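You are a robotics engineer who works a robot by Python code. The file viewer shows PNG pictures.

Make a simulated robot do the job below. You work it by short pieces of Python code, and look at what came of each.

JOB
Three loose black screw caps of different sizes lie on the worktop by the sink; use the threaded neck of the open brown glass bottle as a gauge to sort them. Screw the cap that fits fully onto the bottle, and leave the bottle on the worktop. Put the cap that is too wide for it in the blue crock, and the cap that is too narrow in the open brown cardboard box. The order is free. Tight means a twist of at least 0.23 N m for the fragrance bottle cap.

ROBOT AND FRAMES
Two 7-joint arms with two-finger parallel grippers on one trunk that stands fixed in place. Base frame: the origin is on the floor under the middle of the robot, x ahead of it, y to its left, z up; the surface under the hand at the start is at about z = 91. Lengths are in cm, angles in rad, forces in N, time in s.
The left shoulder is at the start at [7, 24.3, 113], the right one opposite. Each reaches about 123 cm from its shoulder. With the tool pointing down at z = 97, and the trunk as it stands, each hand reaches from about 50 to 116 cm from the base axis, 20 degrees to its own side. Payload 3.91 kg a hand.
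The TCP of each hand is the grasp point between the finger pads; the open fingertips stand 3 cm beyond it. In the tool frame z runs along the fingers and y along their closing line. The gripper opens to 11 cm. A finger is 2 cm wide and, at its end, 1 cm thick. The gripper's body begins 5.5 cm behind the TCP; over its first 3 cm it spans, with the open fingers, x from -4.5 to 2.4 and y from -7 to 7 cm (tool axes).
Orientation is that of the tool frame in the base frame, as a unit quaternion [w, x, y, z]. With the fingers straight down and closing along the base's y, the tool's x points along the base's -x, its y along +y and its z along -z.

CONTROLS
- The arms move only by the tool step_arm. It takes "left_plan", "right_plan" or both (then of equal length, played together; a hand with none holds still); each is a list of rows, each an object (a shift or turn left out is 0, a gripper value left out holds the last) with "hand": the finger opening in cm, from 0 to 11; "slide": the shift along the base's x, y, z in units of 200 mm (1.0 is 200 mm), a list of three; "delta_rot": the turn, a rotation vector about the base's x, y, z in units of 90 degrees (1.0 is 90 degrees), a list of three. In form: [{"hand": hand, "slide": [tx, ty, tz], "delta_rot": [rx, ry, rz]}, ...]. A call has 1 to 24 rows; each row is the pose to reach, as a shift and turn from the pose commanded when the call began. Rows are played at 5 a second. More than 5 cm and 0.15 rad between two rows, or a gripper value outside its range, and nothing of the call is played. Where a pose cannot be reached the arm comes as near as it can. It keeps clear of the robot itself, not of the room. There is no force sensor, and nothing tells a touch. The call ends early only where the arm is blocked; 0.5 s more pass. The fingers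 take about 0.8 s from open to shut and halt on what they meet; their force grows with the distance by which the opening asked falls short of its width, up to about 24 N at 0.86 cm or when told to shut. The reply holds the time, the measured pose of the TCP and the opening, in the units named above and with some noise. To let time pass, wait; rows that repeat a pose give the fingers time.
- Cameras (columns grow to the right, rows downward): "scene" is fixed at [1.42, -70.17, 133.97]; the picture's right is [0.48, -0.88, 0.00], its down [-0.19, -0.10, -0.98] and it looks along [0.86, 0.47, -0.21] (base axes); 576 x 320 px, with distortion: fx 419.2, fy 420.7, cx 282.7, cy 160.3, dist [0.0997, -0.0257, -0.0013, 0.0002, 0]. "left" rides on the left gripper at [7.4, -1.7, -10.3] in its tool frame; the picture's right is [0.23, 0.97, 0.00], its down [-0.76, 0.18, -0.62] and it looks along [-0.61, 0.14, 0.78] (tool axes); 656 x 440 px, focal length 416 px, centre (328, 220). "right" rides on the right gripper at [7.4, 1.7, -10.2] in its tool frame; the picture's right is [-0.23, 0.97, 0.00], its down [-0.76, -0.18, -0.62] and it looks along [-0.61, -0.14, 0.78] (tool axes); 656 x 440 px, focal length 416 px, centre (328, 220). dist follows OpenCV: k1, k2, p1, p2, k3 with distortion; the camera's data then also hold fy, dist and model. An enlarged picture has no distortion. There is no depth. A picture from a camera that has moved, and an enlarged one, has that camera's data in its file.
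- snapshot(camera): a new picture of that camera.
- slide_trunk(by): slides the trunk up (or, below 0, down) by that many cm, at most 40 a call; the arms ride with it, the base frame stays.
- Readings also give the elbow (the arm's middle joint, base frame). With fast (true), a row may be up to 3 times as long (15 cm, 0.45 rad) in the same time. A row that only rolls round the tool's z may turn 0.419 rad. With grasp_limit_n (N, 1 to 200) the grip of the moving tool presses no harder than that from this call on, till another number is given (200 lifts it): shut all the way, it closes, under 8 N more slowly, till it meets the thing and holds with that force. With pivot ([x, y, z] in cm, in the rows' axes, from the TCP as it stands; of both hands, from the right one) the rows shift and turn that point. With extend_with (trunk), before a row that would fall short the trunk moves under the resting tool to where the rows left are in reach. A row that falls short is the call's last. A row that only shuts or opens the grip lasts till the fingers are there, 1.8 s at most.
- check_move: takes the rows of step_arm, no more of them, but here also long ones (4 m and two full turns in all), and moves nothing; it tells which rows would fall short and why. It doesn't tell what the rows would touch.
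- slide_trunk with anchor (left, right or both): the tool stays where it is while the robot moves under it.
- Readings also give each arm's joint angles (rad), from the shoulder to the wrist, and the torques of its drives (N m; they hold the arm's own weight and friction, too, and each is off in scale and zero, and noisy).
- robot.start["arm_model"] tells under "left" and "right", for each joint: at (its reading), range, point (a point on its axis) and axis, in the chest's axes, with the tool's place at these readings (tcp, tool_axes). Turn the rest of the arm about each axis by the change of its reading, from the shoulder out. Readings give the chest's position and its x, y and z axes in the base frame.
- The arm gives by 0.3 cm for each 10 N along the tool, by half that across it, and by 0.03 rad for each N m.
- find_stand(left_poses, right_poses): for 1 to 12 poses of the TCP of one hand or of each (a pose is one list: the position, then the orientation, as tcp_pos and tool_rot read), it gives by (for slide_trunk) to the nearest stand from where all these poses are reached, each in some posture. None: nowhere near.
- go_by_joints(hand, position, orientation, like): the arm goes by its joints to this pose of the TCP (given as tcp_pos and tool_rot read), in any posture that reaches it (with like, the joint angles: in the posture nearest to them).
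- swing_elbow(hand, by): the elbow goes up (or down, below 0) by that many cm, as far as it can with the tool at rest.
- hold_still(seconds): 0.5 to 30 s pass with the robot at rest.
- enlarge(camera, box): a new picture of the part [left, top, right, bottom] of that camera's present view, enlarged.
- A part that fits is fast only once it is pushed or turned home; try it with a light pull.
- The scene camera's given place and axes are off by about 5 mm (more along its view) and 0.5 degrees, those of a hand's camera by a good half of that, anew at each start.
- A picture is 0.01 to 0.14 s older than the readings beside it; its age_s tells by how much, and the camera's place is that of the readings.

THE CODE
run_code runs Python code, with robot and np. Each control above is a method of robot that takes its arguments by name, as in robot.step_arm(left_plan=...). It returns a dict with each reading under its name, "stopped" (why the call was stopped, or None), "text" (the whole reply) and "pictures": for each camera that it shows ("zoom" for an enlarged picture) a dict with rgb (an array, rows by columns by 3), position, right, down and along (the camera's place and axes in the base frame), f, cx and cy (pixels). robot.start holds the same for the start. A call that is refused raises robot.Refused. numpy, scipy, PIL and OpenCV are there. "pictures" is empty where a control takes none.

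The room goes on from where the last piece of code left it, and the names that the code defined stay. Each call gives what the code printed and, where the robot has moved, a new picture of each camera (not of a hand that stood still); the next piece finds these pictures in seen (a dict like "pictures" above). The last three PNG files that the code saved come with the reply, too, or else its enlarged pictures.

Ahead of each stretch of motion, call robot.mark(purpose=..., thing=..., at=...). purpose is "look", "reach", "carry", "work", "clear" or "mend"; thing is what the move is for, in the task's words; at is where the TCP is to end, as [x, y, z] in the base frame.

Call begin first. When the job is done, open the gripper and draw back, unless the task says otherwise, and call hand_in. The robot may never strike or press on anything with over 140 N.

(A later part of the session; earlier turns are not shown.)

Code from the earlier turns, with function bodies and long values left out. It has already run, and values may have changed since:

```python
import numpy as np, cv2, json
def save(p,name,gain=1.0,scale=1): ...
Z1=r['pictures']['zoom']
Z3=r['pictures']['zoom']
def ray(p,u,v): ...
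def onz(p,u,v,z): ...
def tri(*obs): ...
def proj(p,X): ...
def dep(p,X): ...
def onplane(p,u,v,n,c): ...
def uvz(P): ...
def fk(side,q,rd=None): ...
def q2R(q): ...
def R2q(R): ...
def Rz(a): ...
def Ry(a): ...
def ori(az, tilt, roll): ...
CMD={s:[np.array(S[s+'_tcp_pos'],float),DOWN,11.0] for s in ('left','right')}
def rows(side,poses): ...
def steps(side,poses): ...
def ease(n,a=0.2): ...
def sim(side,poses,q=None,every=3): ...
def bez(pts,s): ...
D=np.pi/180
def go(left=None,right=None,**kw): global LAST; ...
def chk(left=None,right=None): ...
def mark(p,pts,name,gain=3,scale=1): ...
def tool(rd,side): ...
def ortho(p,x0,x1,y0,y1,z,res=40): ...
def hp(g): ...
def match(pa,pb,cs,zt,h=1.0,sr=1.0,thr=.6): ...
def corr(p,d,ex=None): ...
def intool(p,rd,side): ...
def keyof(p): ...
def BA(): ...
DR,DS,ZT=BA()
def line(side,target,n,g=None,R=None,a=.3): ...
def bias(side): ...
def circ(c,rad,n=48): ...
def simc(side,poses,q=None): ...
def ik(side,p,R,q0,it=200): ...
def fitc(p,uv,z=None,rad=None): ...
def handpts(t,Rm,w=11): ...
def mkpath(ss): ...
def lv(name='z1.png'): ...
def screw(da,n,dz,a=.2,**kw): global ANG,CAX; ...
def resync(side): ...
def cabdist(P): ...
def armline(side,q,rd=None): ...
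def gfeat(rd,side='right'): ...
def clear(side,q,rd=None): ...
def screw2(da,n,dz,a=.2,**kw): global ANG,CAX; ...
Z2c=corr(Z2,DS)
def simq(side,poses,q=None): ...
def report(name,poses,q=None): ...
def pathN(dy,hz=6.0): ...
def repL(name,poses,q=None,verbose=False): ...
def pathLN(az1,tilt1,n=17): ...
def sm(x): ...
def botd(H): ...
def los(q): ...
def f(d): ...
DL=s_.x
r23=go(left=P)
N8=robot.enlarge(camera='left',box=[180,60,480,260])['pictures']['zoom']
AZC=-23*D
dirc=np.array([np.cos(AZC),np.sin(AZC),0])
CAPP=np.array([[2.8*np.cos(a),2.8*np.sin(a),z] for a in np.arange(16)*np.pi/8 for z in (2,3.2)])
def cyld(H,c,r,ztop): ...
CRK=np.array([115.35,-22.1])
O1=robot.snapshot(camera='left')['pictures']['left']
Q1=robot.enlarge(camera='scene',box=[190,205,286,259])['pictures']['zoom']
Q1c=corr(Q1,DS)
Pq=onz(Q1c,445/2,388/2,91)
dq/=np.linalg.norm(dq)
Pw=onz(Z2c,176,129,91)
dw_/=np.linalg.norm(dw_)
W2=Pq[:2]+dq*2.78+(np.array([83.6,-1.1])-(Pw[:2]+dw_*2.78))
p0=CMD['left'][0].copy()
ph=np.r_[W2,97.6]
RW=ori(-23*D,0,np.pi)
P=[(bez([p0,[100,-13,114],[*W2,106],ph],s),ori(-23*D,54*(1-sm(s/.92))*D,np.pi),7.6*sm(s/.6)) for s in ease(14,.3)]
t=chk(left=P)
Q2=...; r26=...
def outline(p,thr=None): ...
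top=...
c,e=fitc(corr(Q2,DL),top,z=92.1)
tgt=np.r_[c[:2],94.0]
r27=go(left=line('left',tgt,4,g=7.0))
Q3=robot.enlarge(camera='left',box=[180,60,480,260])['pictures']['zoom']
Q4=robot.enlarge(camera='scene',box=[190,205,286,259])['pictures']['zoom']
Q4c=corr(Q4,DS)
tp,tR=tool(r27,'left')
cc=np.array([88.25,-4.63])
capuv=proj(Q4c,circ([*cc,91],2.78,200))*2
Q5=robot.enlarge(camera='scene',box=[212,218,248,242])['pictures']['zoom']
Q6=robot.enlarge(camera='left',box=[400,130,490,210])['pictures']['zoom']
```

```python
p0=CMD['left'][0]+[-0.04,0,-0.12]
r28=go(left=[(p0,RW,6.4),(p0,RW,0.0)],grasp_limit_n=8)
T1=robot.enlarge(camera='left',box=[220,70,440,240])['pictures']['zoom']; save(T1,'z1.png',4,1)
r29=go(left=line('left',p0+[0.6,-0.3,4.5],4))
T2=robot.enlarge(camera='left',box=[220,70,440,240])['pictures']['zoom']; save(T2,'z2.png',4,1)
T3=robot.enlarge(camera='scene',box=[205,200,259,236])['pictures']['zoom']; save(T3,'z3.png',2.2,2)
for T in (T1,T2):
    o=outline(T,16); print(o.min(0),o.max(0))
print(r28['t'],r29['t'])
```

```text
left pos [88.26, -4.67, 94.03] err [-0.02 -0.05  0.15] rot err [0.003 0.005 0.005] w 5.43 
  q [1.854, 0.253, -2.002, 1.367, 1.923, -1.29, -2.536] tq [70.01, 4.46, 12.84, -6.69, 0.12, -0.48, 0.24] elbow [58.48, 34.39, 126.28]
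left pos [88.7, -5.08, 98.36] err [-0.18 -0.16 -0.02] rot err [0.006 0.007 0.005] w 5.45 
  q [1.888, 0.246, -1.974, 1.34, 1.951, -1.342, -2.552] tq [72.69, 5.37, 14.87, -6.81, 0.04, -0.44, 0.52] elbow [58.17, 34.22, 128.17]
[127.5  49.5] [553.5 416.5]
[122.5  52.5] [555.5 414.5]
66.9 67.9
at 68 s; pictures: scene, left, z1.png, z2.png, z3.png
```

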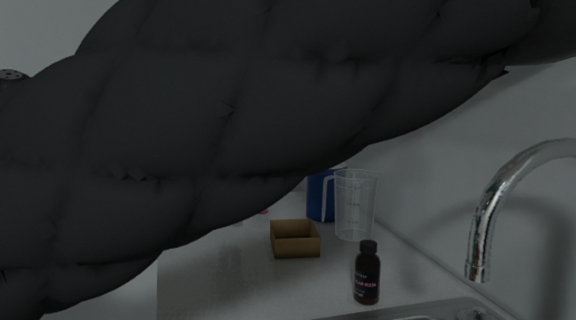

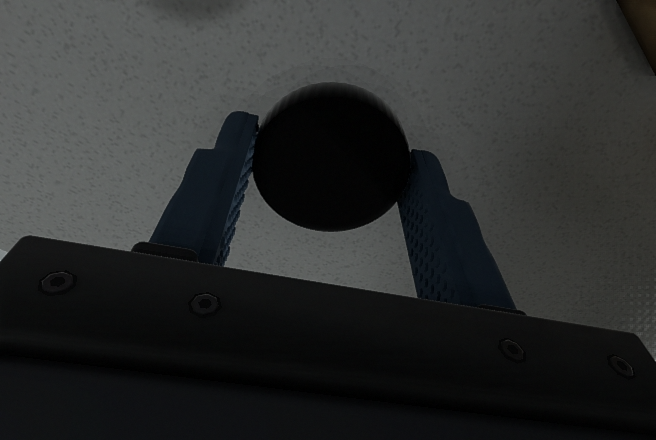

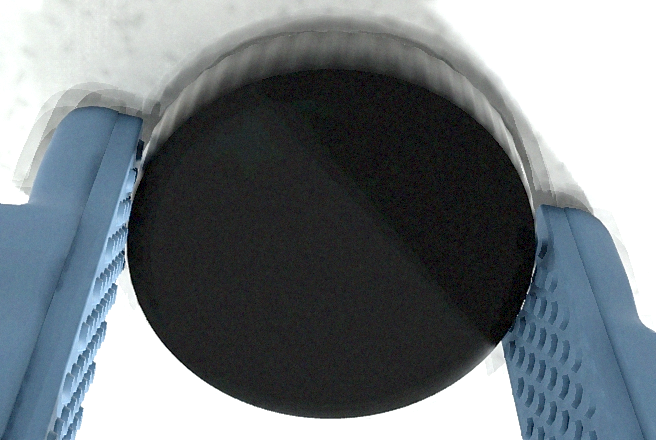

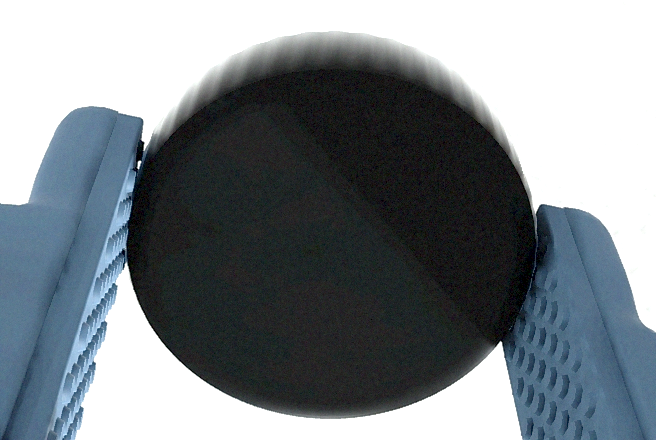

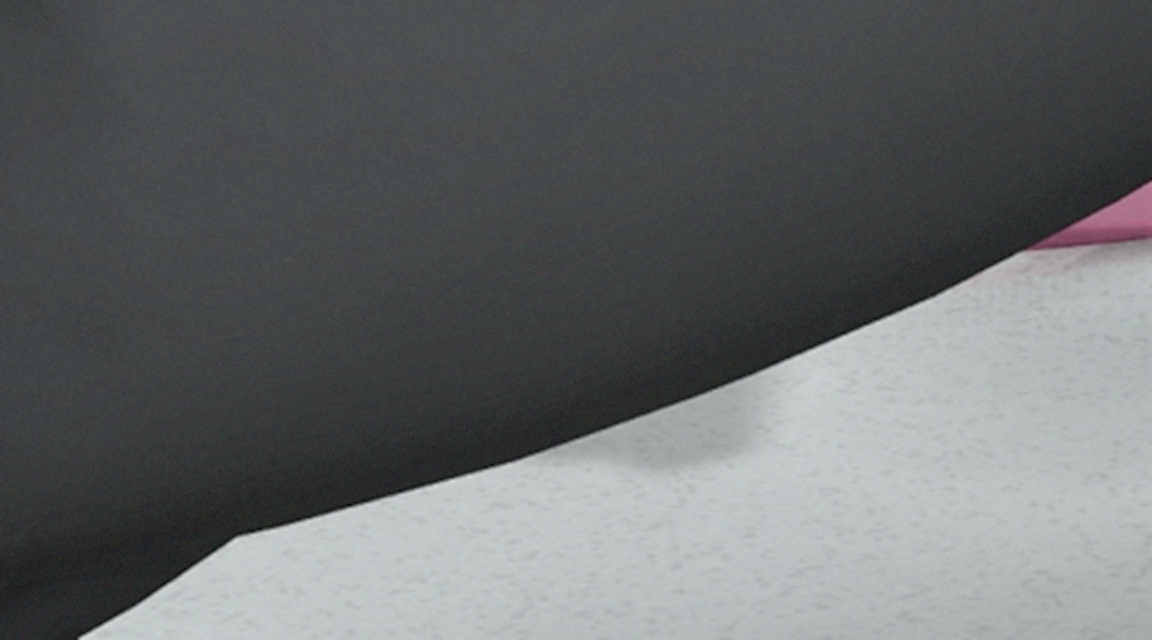

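```python
rim=np.array([(334,430),(400,272),(500,193),(612,168),(750,205),(850,310),(893,440),(872,560),(350,510)])/2
for z in (106.2,106.6): print(fitc(corr(O1,DL),rim,z=z))
inn=np.array([(385,430),(420,305),(833,430),(808,558),(770,290)])/2
print(fitc(corr(O1,DL),inn,z=105.0))
p0=CMD['left'][0].copy(); pm=np.array([99.5,-12.0,109.5])
robot.mark(purpose='carry',thing='cap that is too wide, into the blue crock',at=[113.9,-21.5,107.6])
P=[(bez([p0,p0+[3,-2,6],pm],s),ori(-23*D,40*s*D,np.pi),0.0) for s in ease(11,.35)]
print(steps('left',P))
r30=go(left=P)
T4=robot.enlarge(camera='left',box=[220,70,440,240])['pictures']['zoom']; save(T4,'z1.png',4,1)
```

```text
(array([115.031, -22.33 ,   6.447]), np.float64(0.1260115751681239))
(array([114.938, -22.24 ,   6.306]), np.float64(0.12325716363568162))
(array([115.253, -22.249,   5.585]), np.float64(0.07490669239116343))
(np.float64(2.511927544338955), 0.09756105437645261)
left pos [99.42, -12.1, 109.61] err [-0.08 -0.1   0.11] rot err [0.007 0.004 0.003] w 5.45 
  q [1.97, 0.208, -1.976, 1.316, 1.534, -0.841, -2.327] tq [73.91, 5.96, 15.06, -7.93, -0.41, -0.12, 0.51] elbow [56.8, 32.09, 132.62]
at 71 s; pictures: scene, left, z1.png
```

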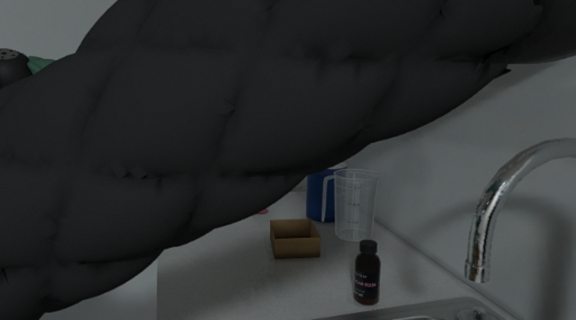

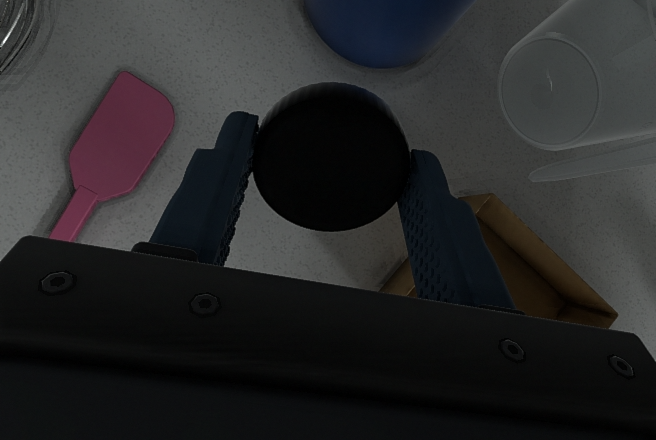

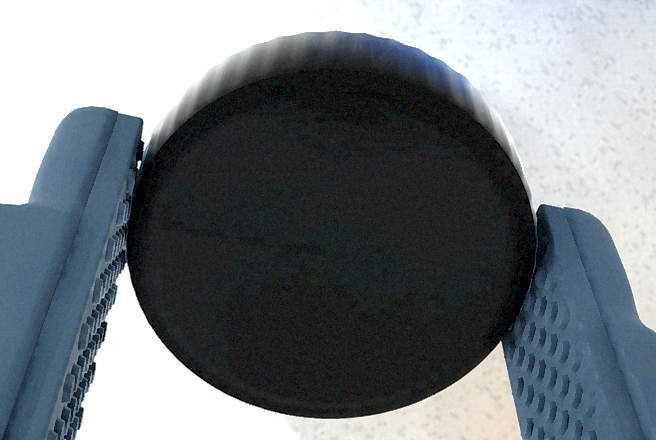

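```python
CRK=np.array([115.15,-22.2])
def fine(w):
    P=[(x,sy*y,z) for sy in (-1,1) for z in np.arange(-5.5,3.01,.25) for x in ((-1,0,1) if z>0 else (-1.4,0,1.1)) for y in (w/2,w/2+(1.0 if z>0.3 else 1.5))]
    P+=[(x,y,z) for x in np.arange(-4.5,2.5,.4) for y in np.arange(-7,7.1,.7) for z in (-5.5,)]+[(-4.5,y,z) for y in np.arange(-7,7.1,.7) for z in (-6.5,-8.5,-10)]
    return np.array(P)
def walld(H):
    r=np.hypot(H[:,0]-CRK[0],H[:,1]-CRK[1]); dr=np.maximum(np.maximum(5.35-r,r-6.35),0); return np.min(np.hypot(dr,np.maximum(H[:,2]-106.9,0)))
FP=np.r_[fine(6.4),CAPP]
for th in (44,48,52):
    R=ori(AZC,th*D,np.pi)
    for sh in (0.6,1.0,1.4,1.8):
        z=112
        while z>102 and walld(np.r_[CRK,z-.1]-dirc*sh+R.apply(FP))>0.6: z-=.1
        p=np.r_[CRK,z]-dirc*sh
        q,e=simq('left',line('left',p,6,R=R)); print(th,sh,round(z,1),'cap centre',(p+R.apply([0,0,2.5])).round(1),'j4',q[-1][3].round(2),'err',round(e,2))
```

```text
44 0.6 108.4 cap centre [116.2 -22.6 106.6] j4 0.41 err 0.0
44 1.0 108.5 cap centre [115.8 -22.5 106.7] j4 0.46 err 0.01
44 1.4 108.5 cap centre [115.5 -22.3 106.7] j4 0.51 err 0.01
44 1.8 108.5 cap centre [115.1 -22.2 106.7] j4 0.55 err 0.01
48 0.6 108.4 cap centre [116.3 -22.7 106.7] j4 0.53 err 0.01
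48 1.0 108.5 cap centre [115.9 -22.5 106.8] j4 0.57 err 0.01
48 1.4 108.6 cap centre [115.6 -22.4 106.9] j4 0.6 err 0.01
48 1.8 108.6 cap centre [115.2 -22.2 106.9] j4 0.63 err 0.01
52 0.6 108.5 cap centre [116.4 -22.7 107. ] j4 0.61 err 0.01
52 1.0 108.6 cap centre [116.  -22.6 107.1] j4 0.64 err 0.01
52 1.4 108.6 cap centre [115.7 -22.4 107.1] j4 0.67 err 0.01
52 1.8 108.7 cap centre [115.3 -22.3 107.2] j4 0.7 err 0.01
at 71 s; pictures: none, as the robot has not moved
```

```python
RC=ori(AZC,44*D,np.pi); pin=np.r_[CRK,108.3]-dirc*1.0+[0.05,0.12,0]
p0=CMD['left'][0].copy()
P=[(bez([p0,p0+[4,-3,4.5],pin+[-0.5,0.2,8.5],pin+[0,0,3.5],pin],s),ori(AZC,(40+4*sm(s/.6))*D,np.pi),0.0) for s in ease(14,.3)]
FP2=np.r_[fine(5.5),CAPP]
ds=[float(round(walld(p+R.apply(FP2)),1)) for p,R,g in P]; print(ds, 'open',walld(pin+RC.apply(fine(6.1))))
print('jug',min(cyld(handpts(p,R.as_matrix(),5.5),[104.9,-35.2],6,108.2) for p,R,g in P),'handle',min(cyld(handpts(p,R.as_matrix(),5.5),[99.3,-29.3],2,107.5) for p,R,g in P))
repL('in',P); t=chk(left=P)
if 'every row is in reach' in t and min(ds)>=0.55:
    r31=go(left=P)
    T5=robot.snapshot(camera='left')['pictures']['left']; save(T5,'z1.png',3,2)
```

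```text
[8.2, 7.6, 6.7, 5.7, 4.5, 3.1, 2.7, 3.0, 2.9, 2.0, 1.5, 1.2, 0.8, 0.7] open 0.4990109577289305
jug 3.9374566465743692 handle 5.221074010135692
in cab 12.8 arm zmin 122.2 err 0.0 end q [ 1.74 -0.19 -1.84  0.46  1.7  -0.84 -2.83] elbow [ 59.  10. 121.] j7 min -2.84 |j6|min 0.84
L (np.float64(3.1227319814502454), 0.014522062614372831)
every row is in reach
left pos [114.41, -21.81, 108.23] err [ 0.13 -0.12 -0.07] rot err [0.01  0.009 0.001] w 5.45 
  q [1.737, -0.19, -1.813, 0.461, 1.669, -0.857, -2.831] tq [83.06, 7.35, 7.47, -6.63, -0.03, 0.26, 0.36] elbow [58.82, 10.59, 120.82]
at 74 s; pictures: scene, left, z1.png
```

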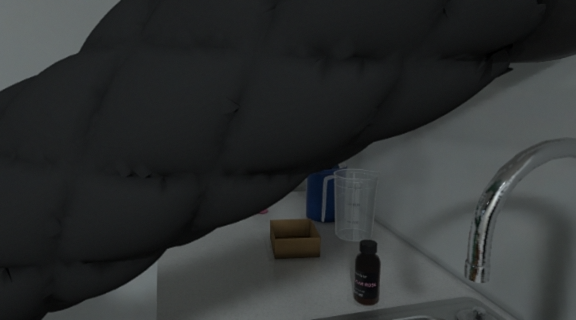

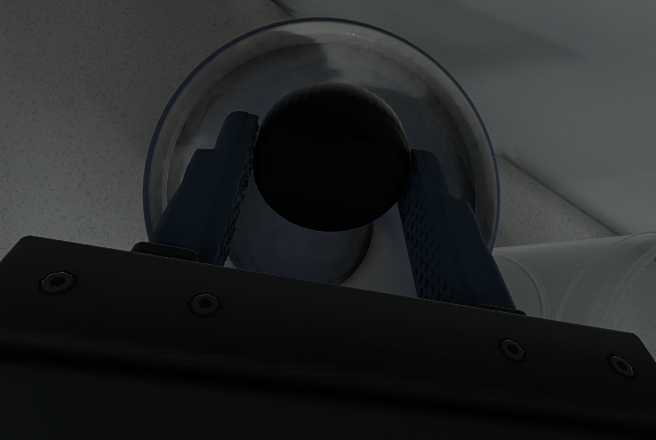

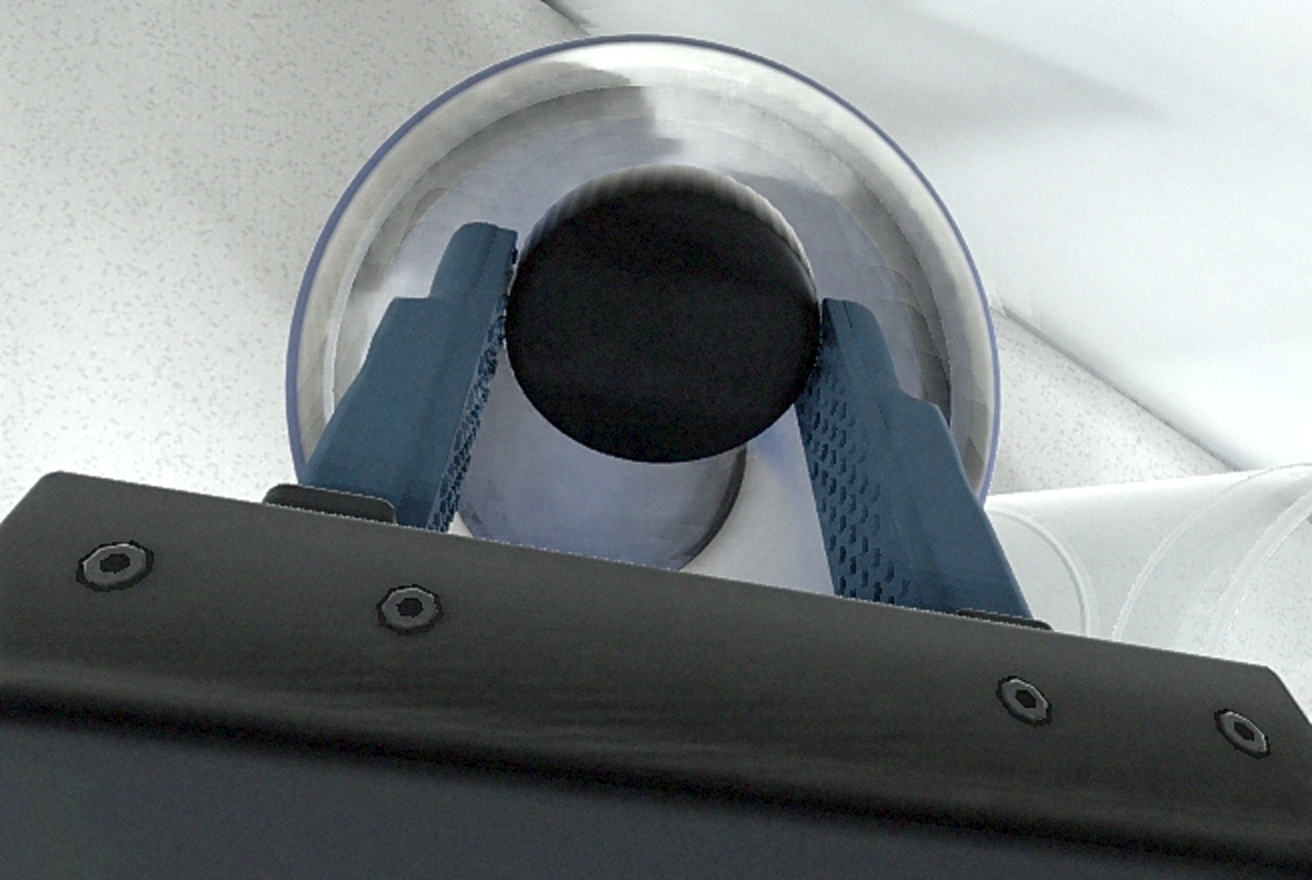

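```python
p0=CMD['left'][0].copy()
robot.mark(purpose='clear',thing='cap that is too wide',at=[92,-14,116])
r32=go(left=[(p0,RC,6.15)])
T6=robot.snapshot(camera='left')['pictures']['left']; save(T6,'z1.png',3,2)
```

```text
left pos [114.27, -21.8, 108.32] err [-0.01 -0.11  0.02] rot err [0.003 0.008 0.   ] w 6.12 
  q [1.738, -0.182, -1.813, 0.475, 1.667, -0.852, -2.822] tq [80.96, 7.6, 7.59, -6.57, -0.27, 0.37, 0.11] elbow [58.99, 10.96, 120.72]
at 75 s; pictures: scene, left, z1.png
```

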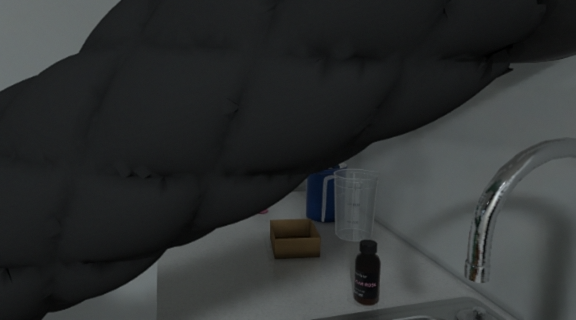

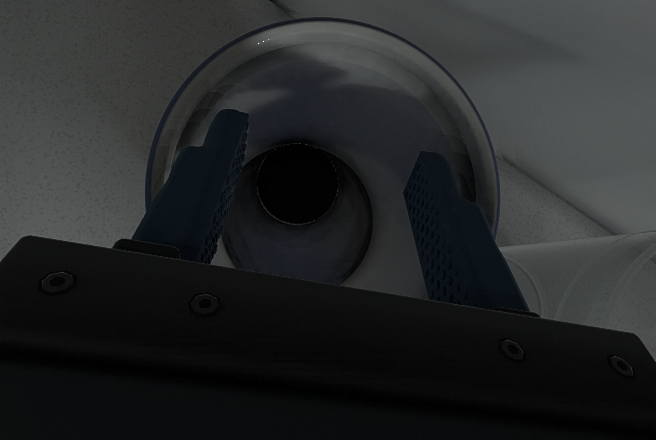

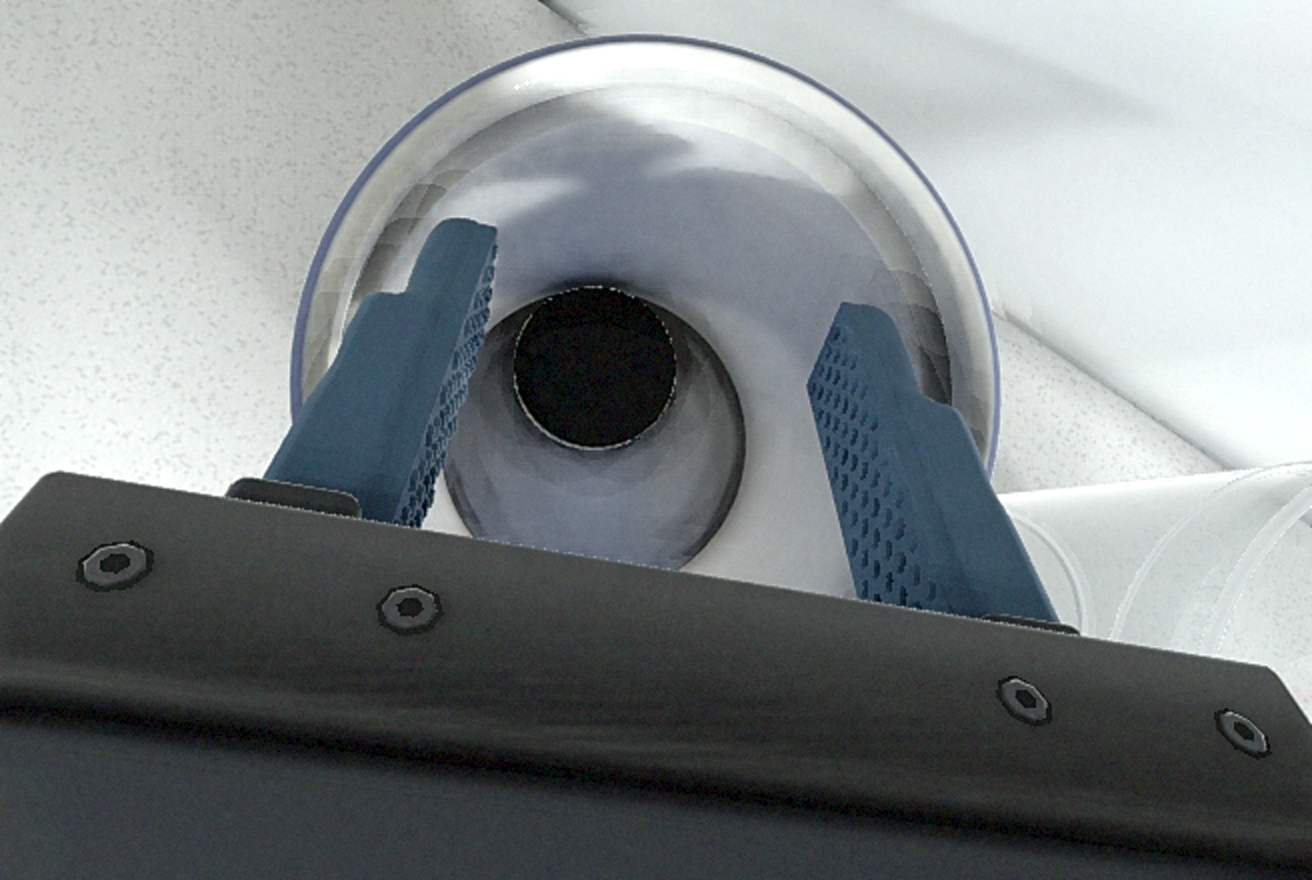

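```python
p0=CMD['left'][0].copy(); pe=np.array([80,-13,116.0])
P=[(bez([p0,p0+[-0.5,0.2,8],[103,-16,116],pe],s),RC,6.15+4.85*sm((s-.35)/.6)) for s in ease(14,.3)]
print([float(round(walld(p+R.apply(fine(g))),1)) for p,R,g in P]); repL('out',P); t=chk(left=P)
if 'every row is in reach' in t:
    robot.mark(purpose='clear',thing='blue crock',at=[float(x) for x in pe])
    r33=go(left=P)
    V1=robot.snapshot(camera='left')['pictures']['left']; save(V1,'z1.png',3,2)
    V2=robot.enlarge(camera='scene',box=[170,140,410,320])['pictures']['zoom']
    both=np.vstack([Z1['rgb'],V2['rgb']]); save(both,'z2.png',1.6,1.5)
    V3=robot.enlarge(camera='scene',box=[320,232,416,312])['pictures']['zoom']; save(np.vstack([Z3['rgb'],V3['rgb']]),'z3.png',1.6,1.5)
```

```text
[0.7, 1.1, 1.4, 2.5, 3.7, 4.7, 6.3, 9.0, 12.5, 16.9, 21.3, 24.8, 27.1, 27.9]
out cab 12.0 arm zmin 122.1 err 0.01 end q [ 2.18  0.34 -1.95  1.82  1.36 -0.92 -1.9 ] elbow [ 51.  38. 142.] j7 min -2.82 |j6|min 0.85
L (np.float64(5.3628651684978506), 0.0)
every row is in reach
Traceback (most recent call last):
  File "code60", line 7, in <module>
    r33=go(left=P)
  File "code7", line 7, in go
    r=robot.step_arm(**a,**kw); LAST=r
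Refused: row 10 steps farther than a row can; nothing moved
at 75 s; pictures: scene
```

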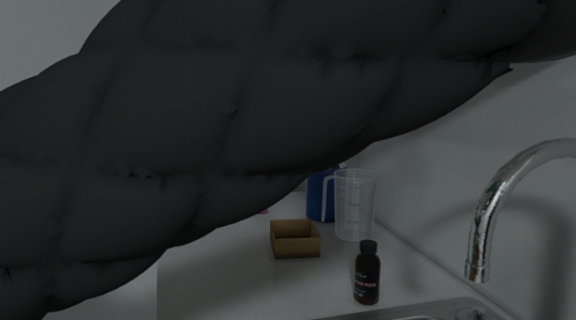

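```python
P=[(bez([p0,p0+[-0.5,0.2,8],[103,-16,116],pe],s),RC,6.15+4.85*sm((s-.35)/.6)) for s in ease(16,.3)]
print(steps('left',P))
r33=go(left=P)
V1=robot.snapshot(camera='left')['pictures']['left']; save(V1,'z1.png',3,2)
V2=robot.enlarge(camera='scene',box=[170,140,410,320])['pictures']['zoom']
save(np.vstack([Z1['rgb'],V2['rgb']]),'z2.png',1.6,1.5)
V3=robot.enlarge(camera='scene',box=[320,232,416,312])['pictures']['zoom']; save(np.vstack([Z3['rgb'],V3['rgb']]),'z3.png',1.6,1.5)
```

```text
(np.float64(4.711620184877402), 0.0)
left pos [79.88, -13.31, 116.01] err [-0.12 -0.31  0.01] rot err [ 0.003  0.002 -0.002] w 10.84 
  q [2.203, 0.318, -1.981, 1.813, 1.365, -0.895, -1.887] tq [59.42, 6.38, 14.29, -9.03, -0.81, -0.26, 0.27] elbow [50.14, 37.68, 142.67]
at 78 s; pictures: scene, left, z1.png, z2.png, z3.png
```

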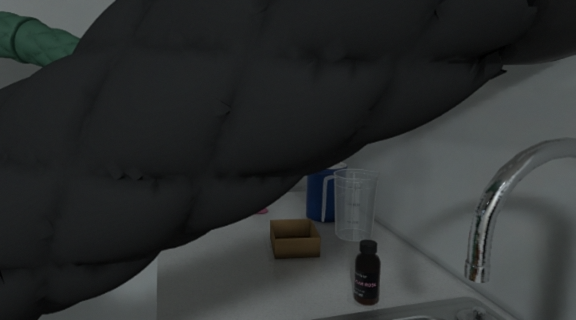

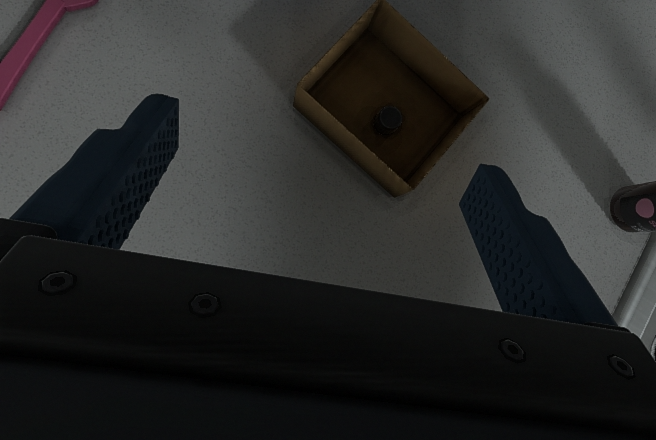

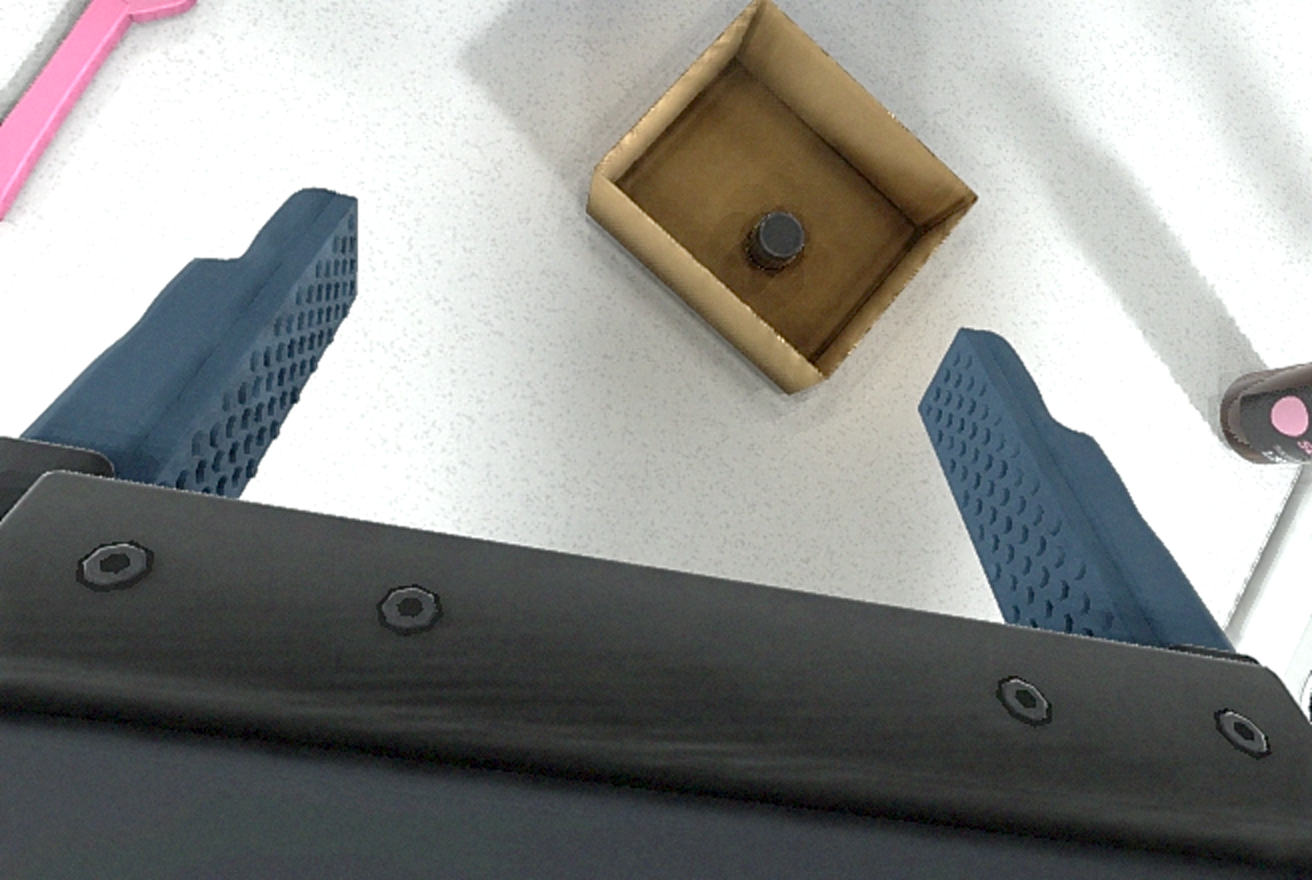

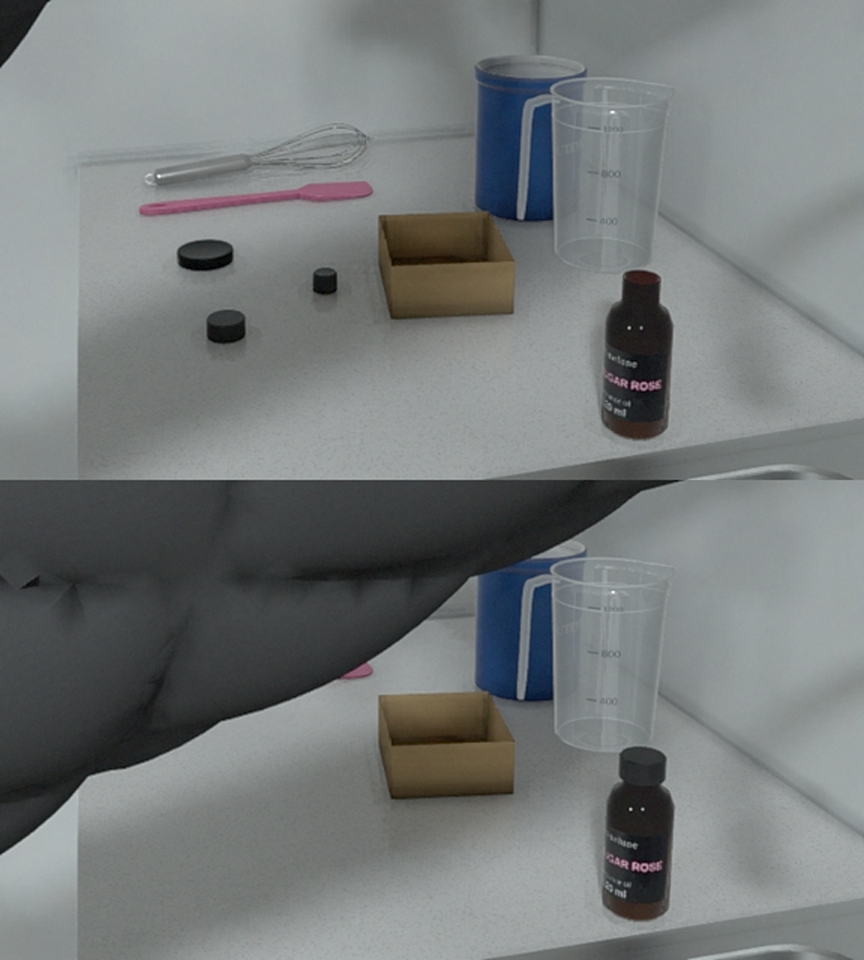

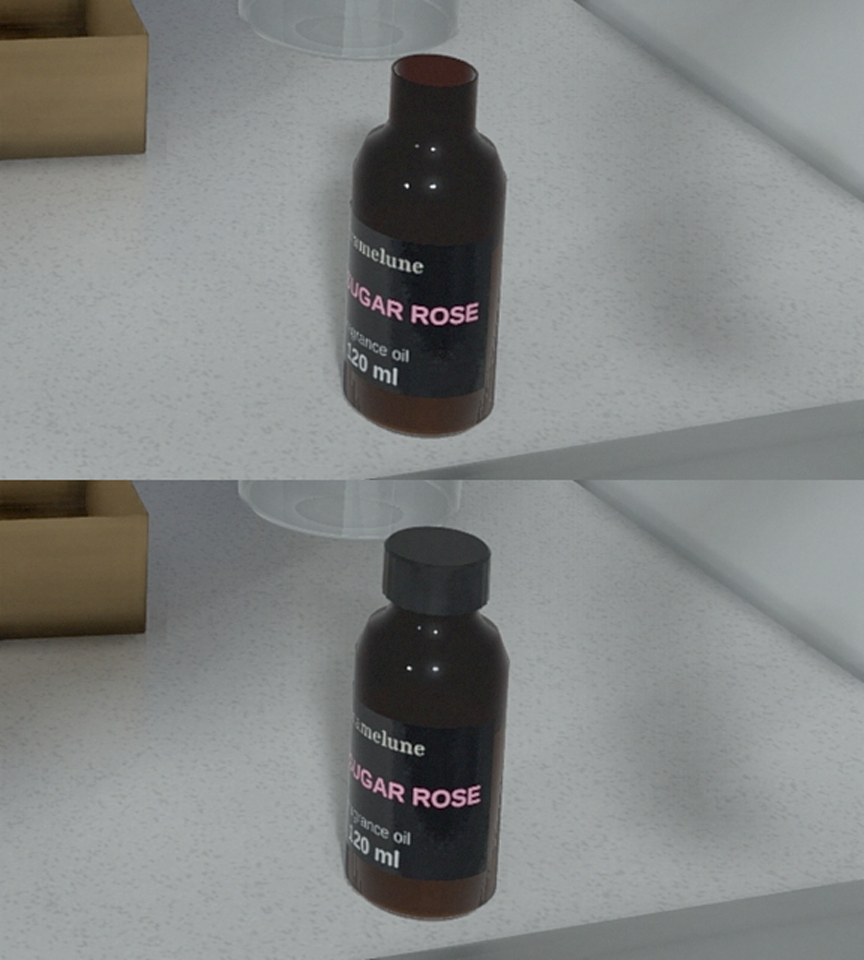

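Request:
hand_in()

```text
Handed in.
```

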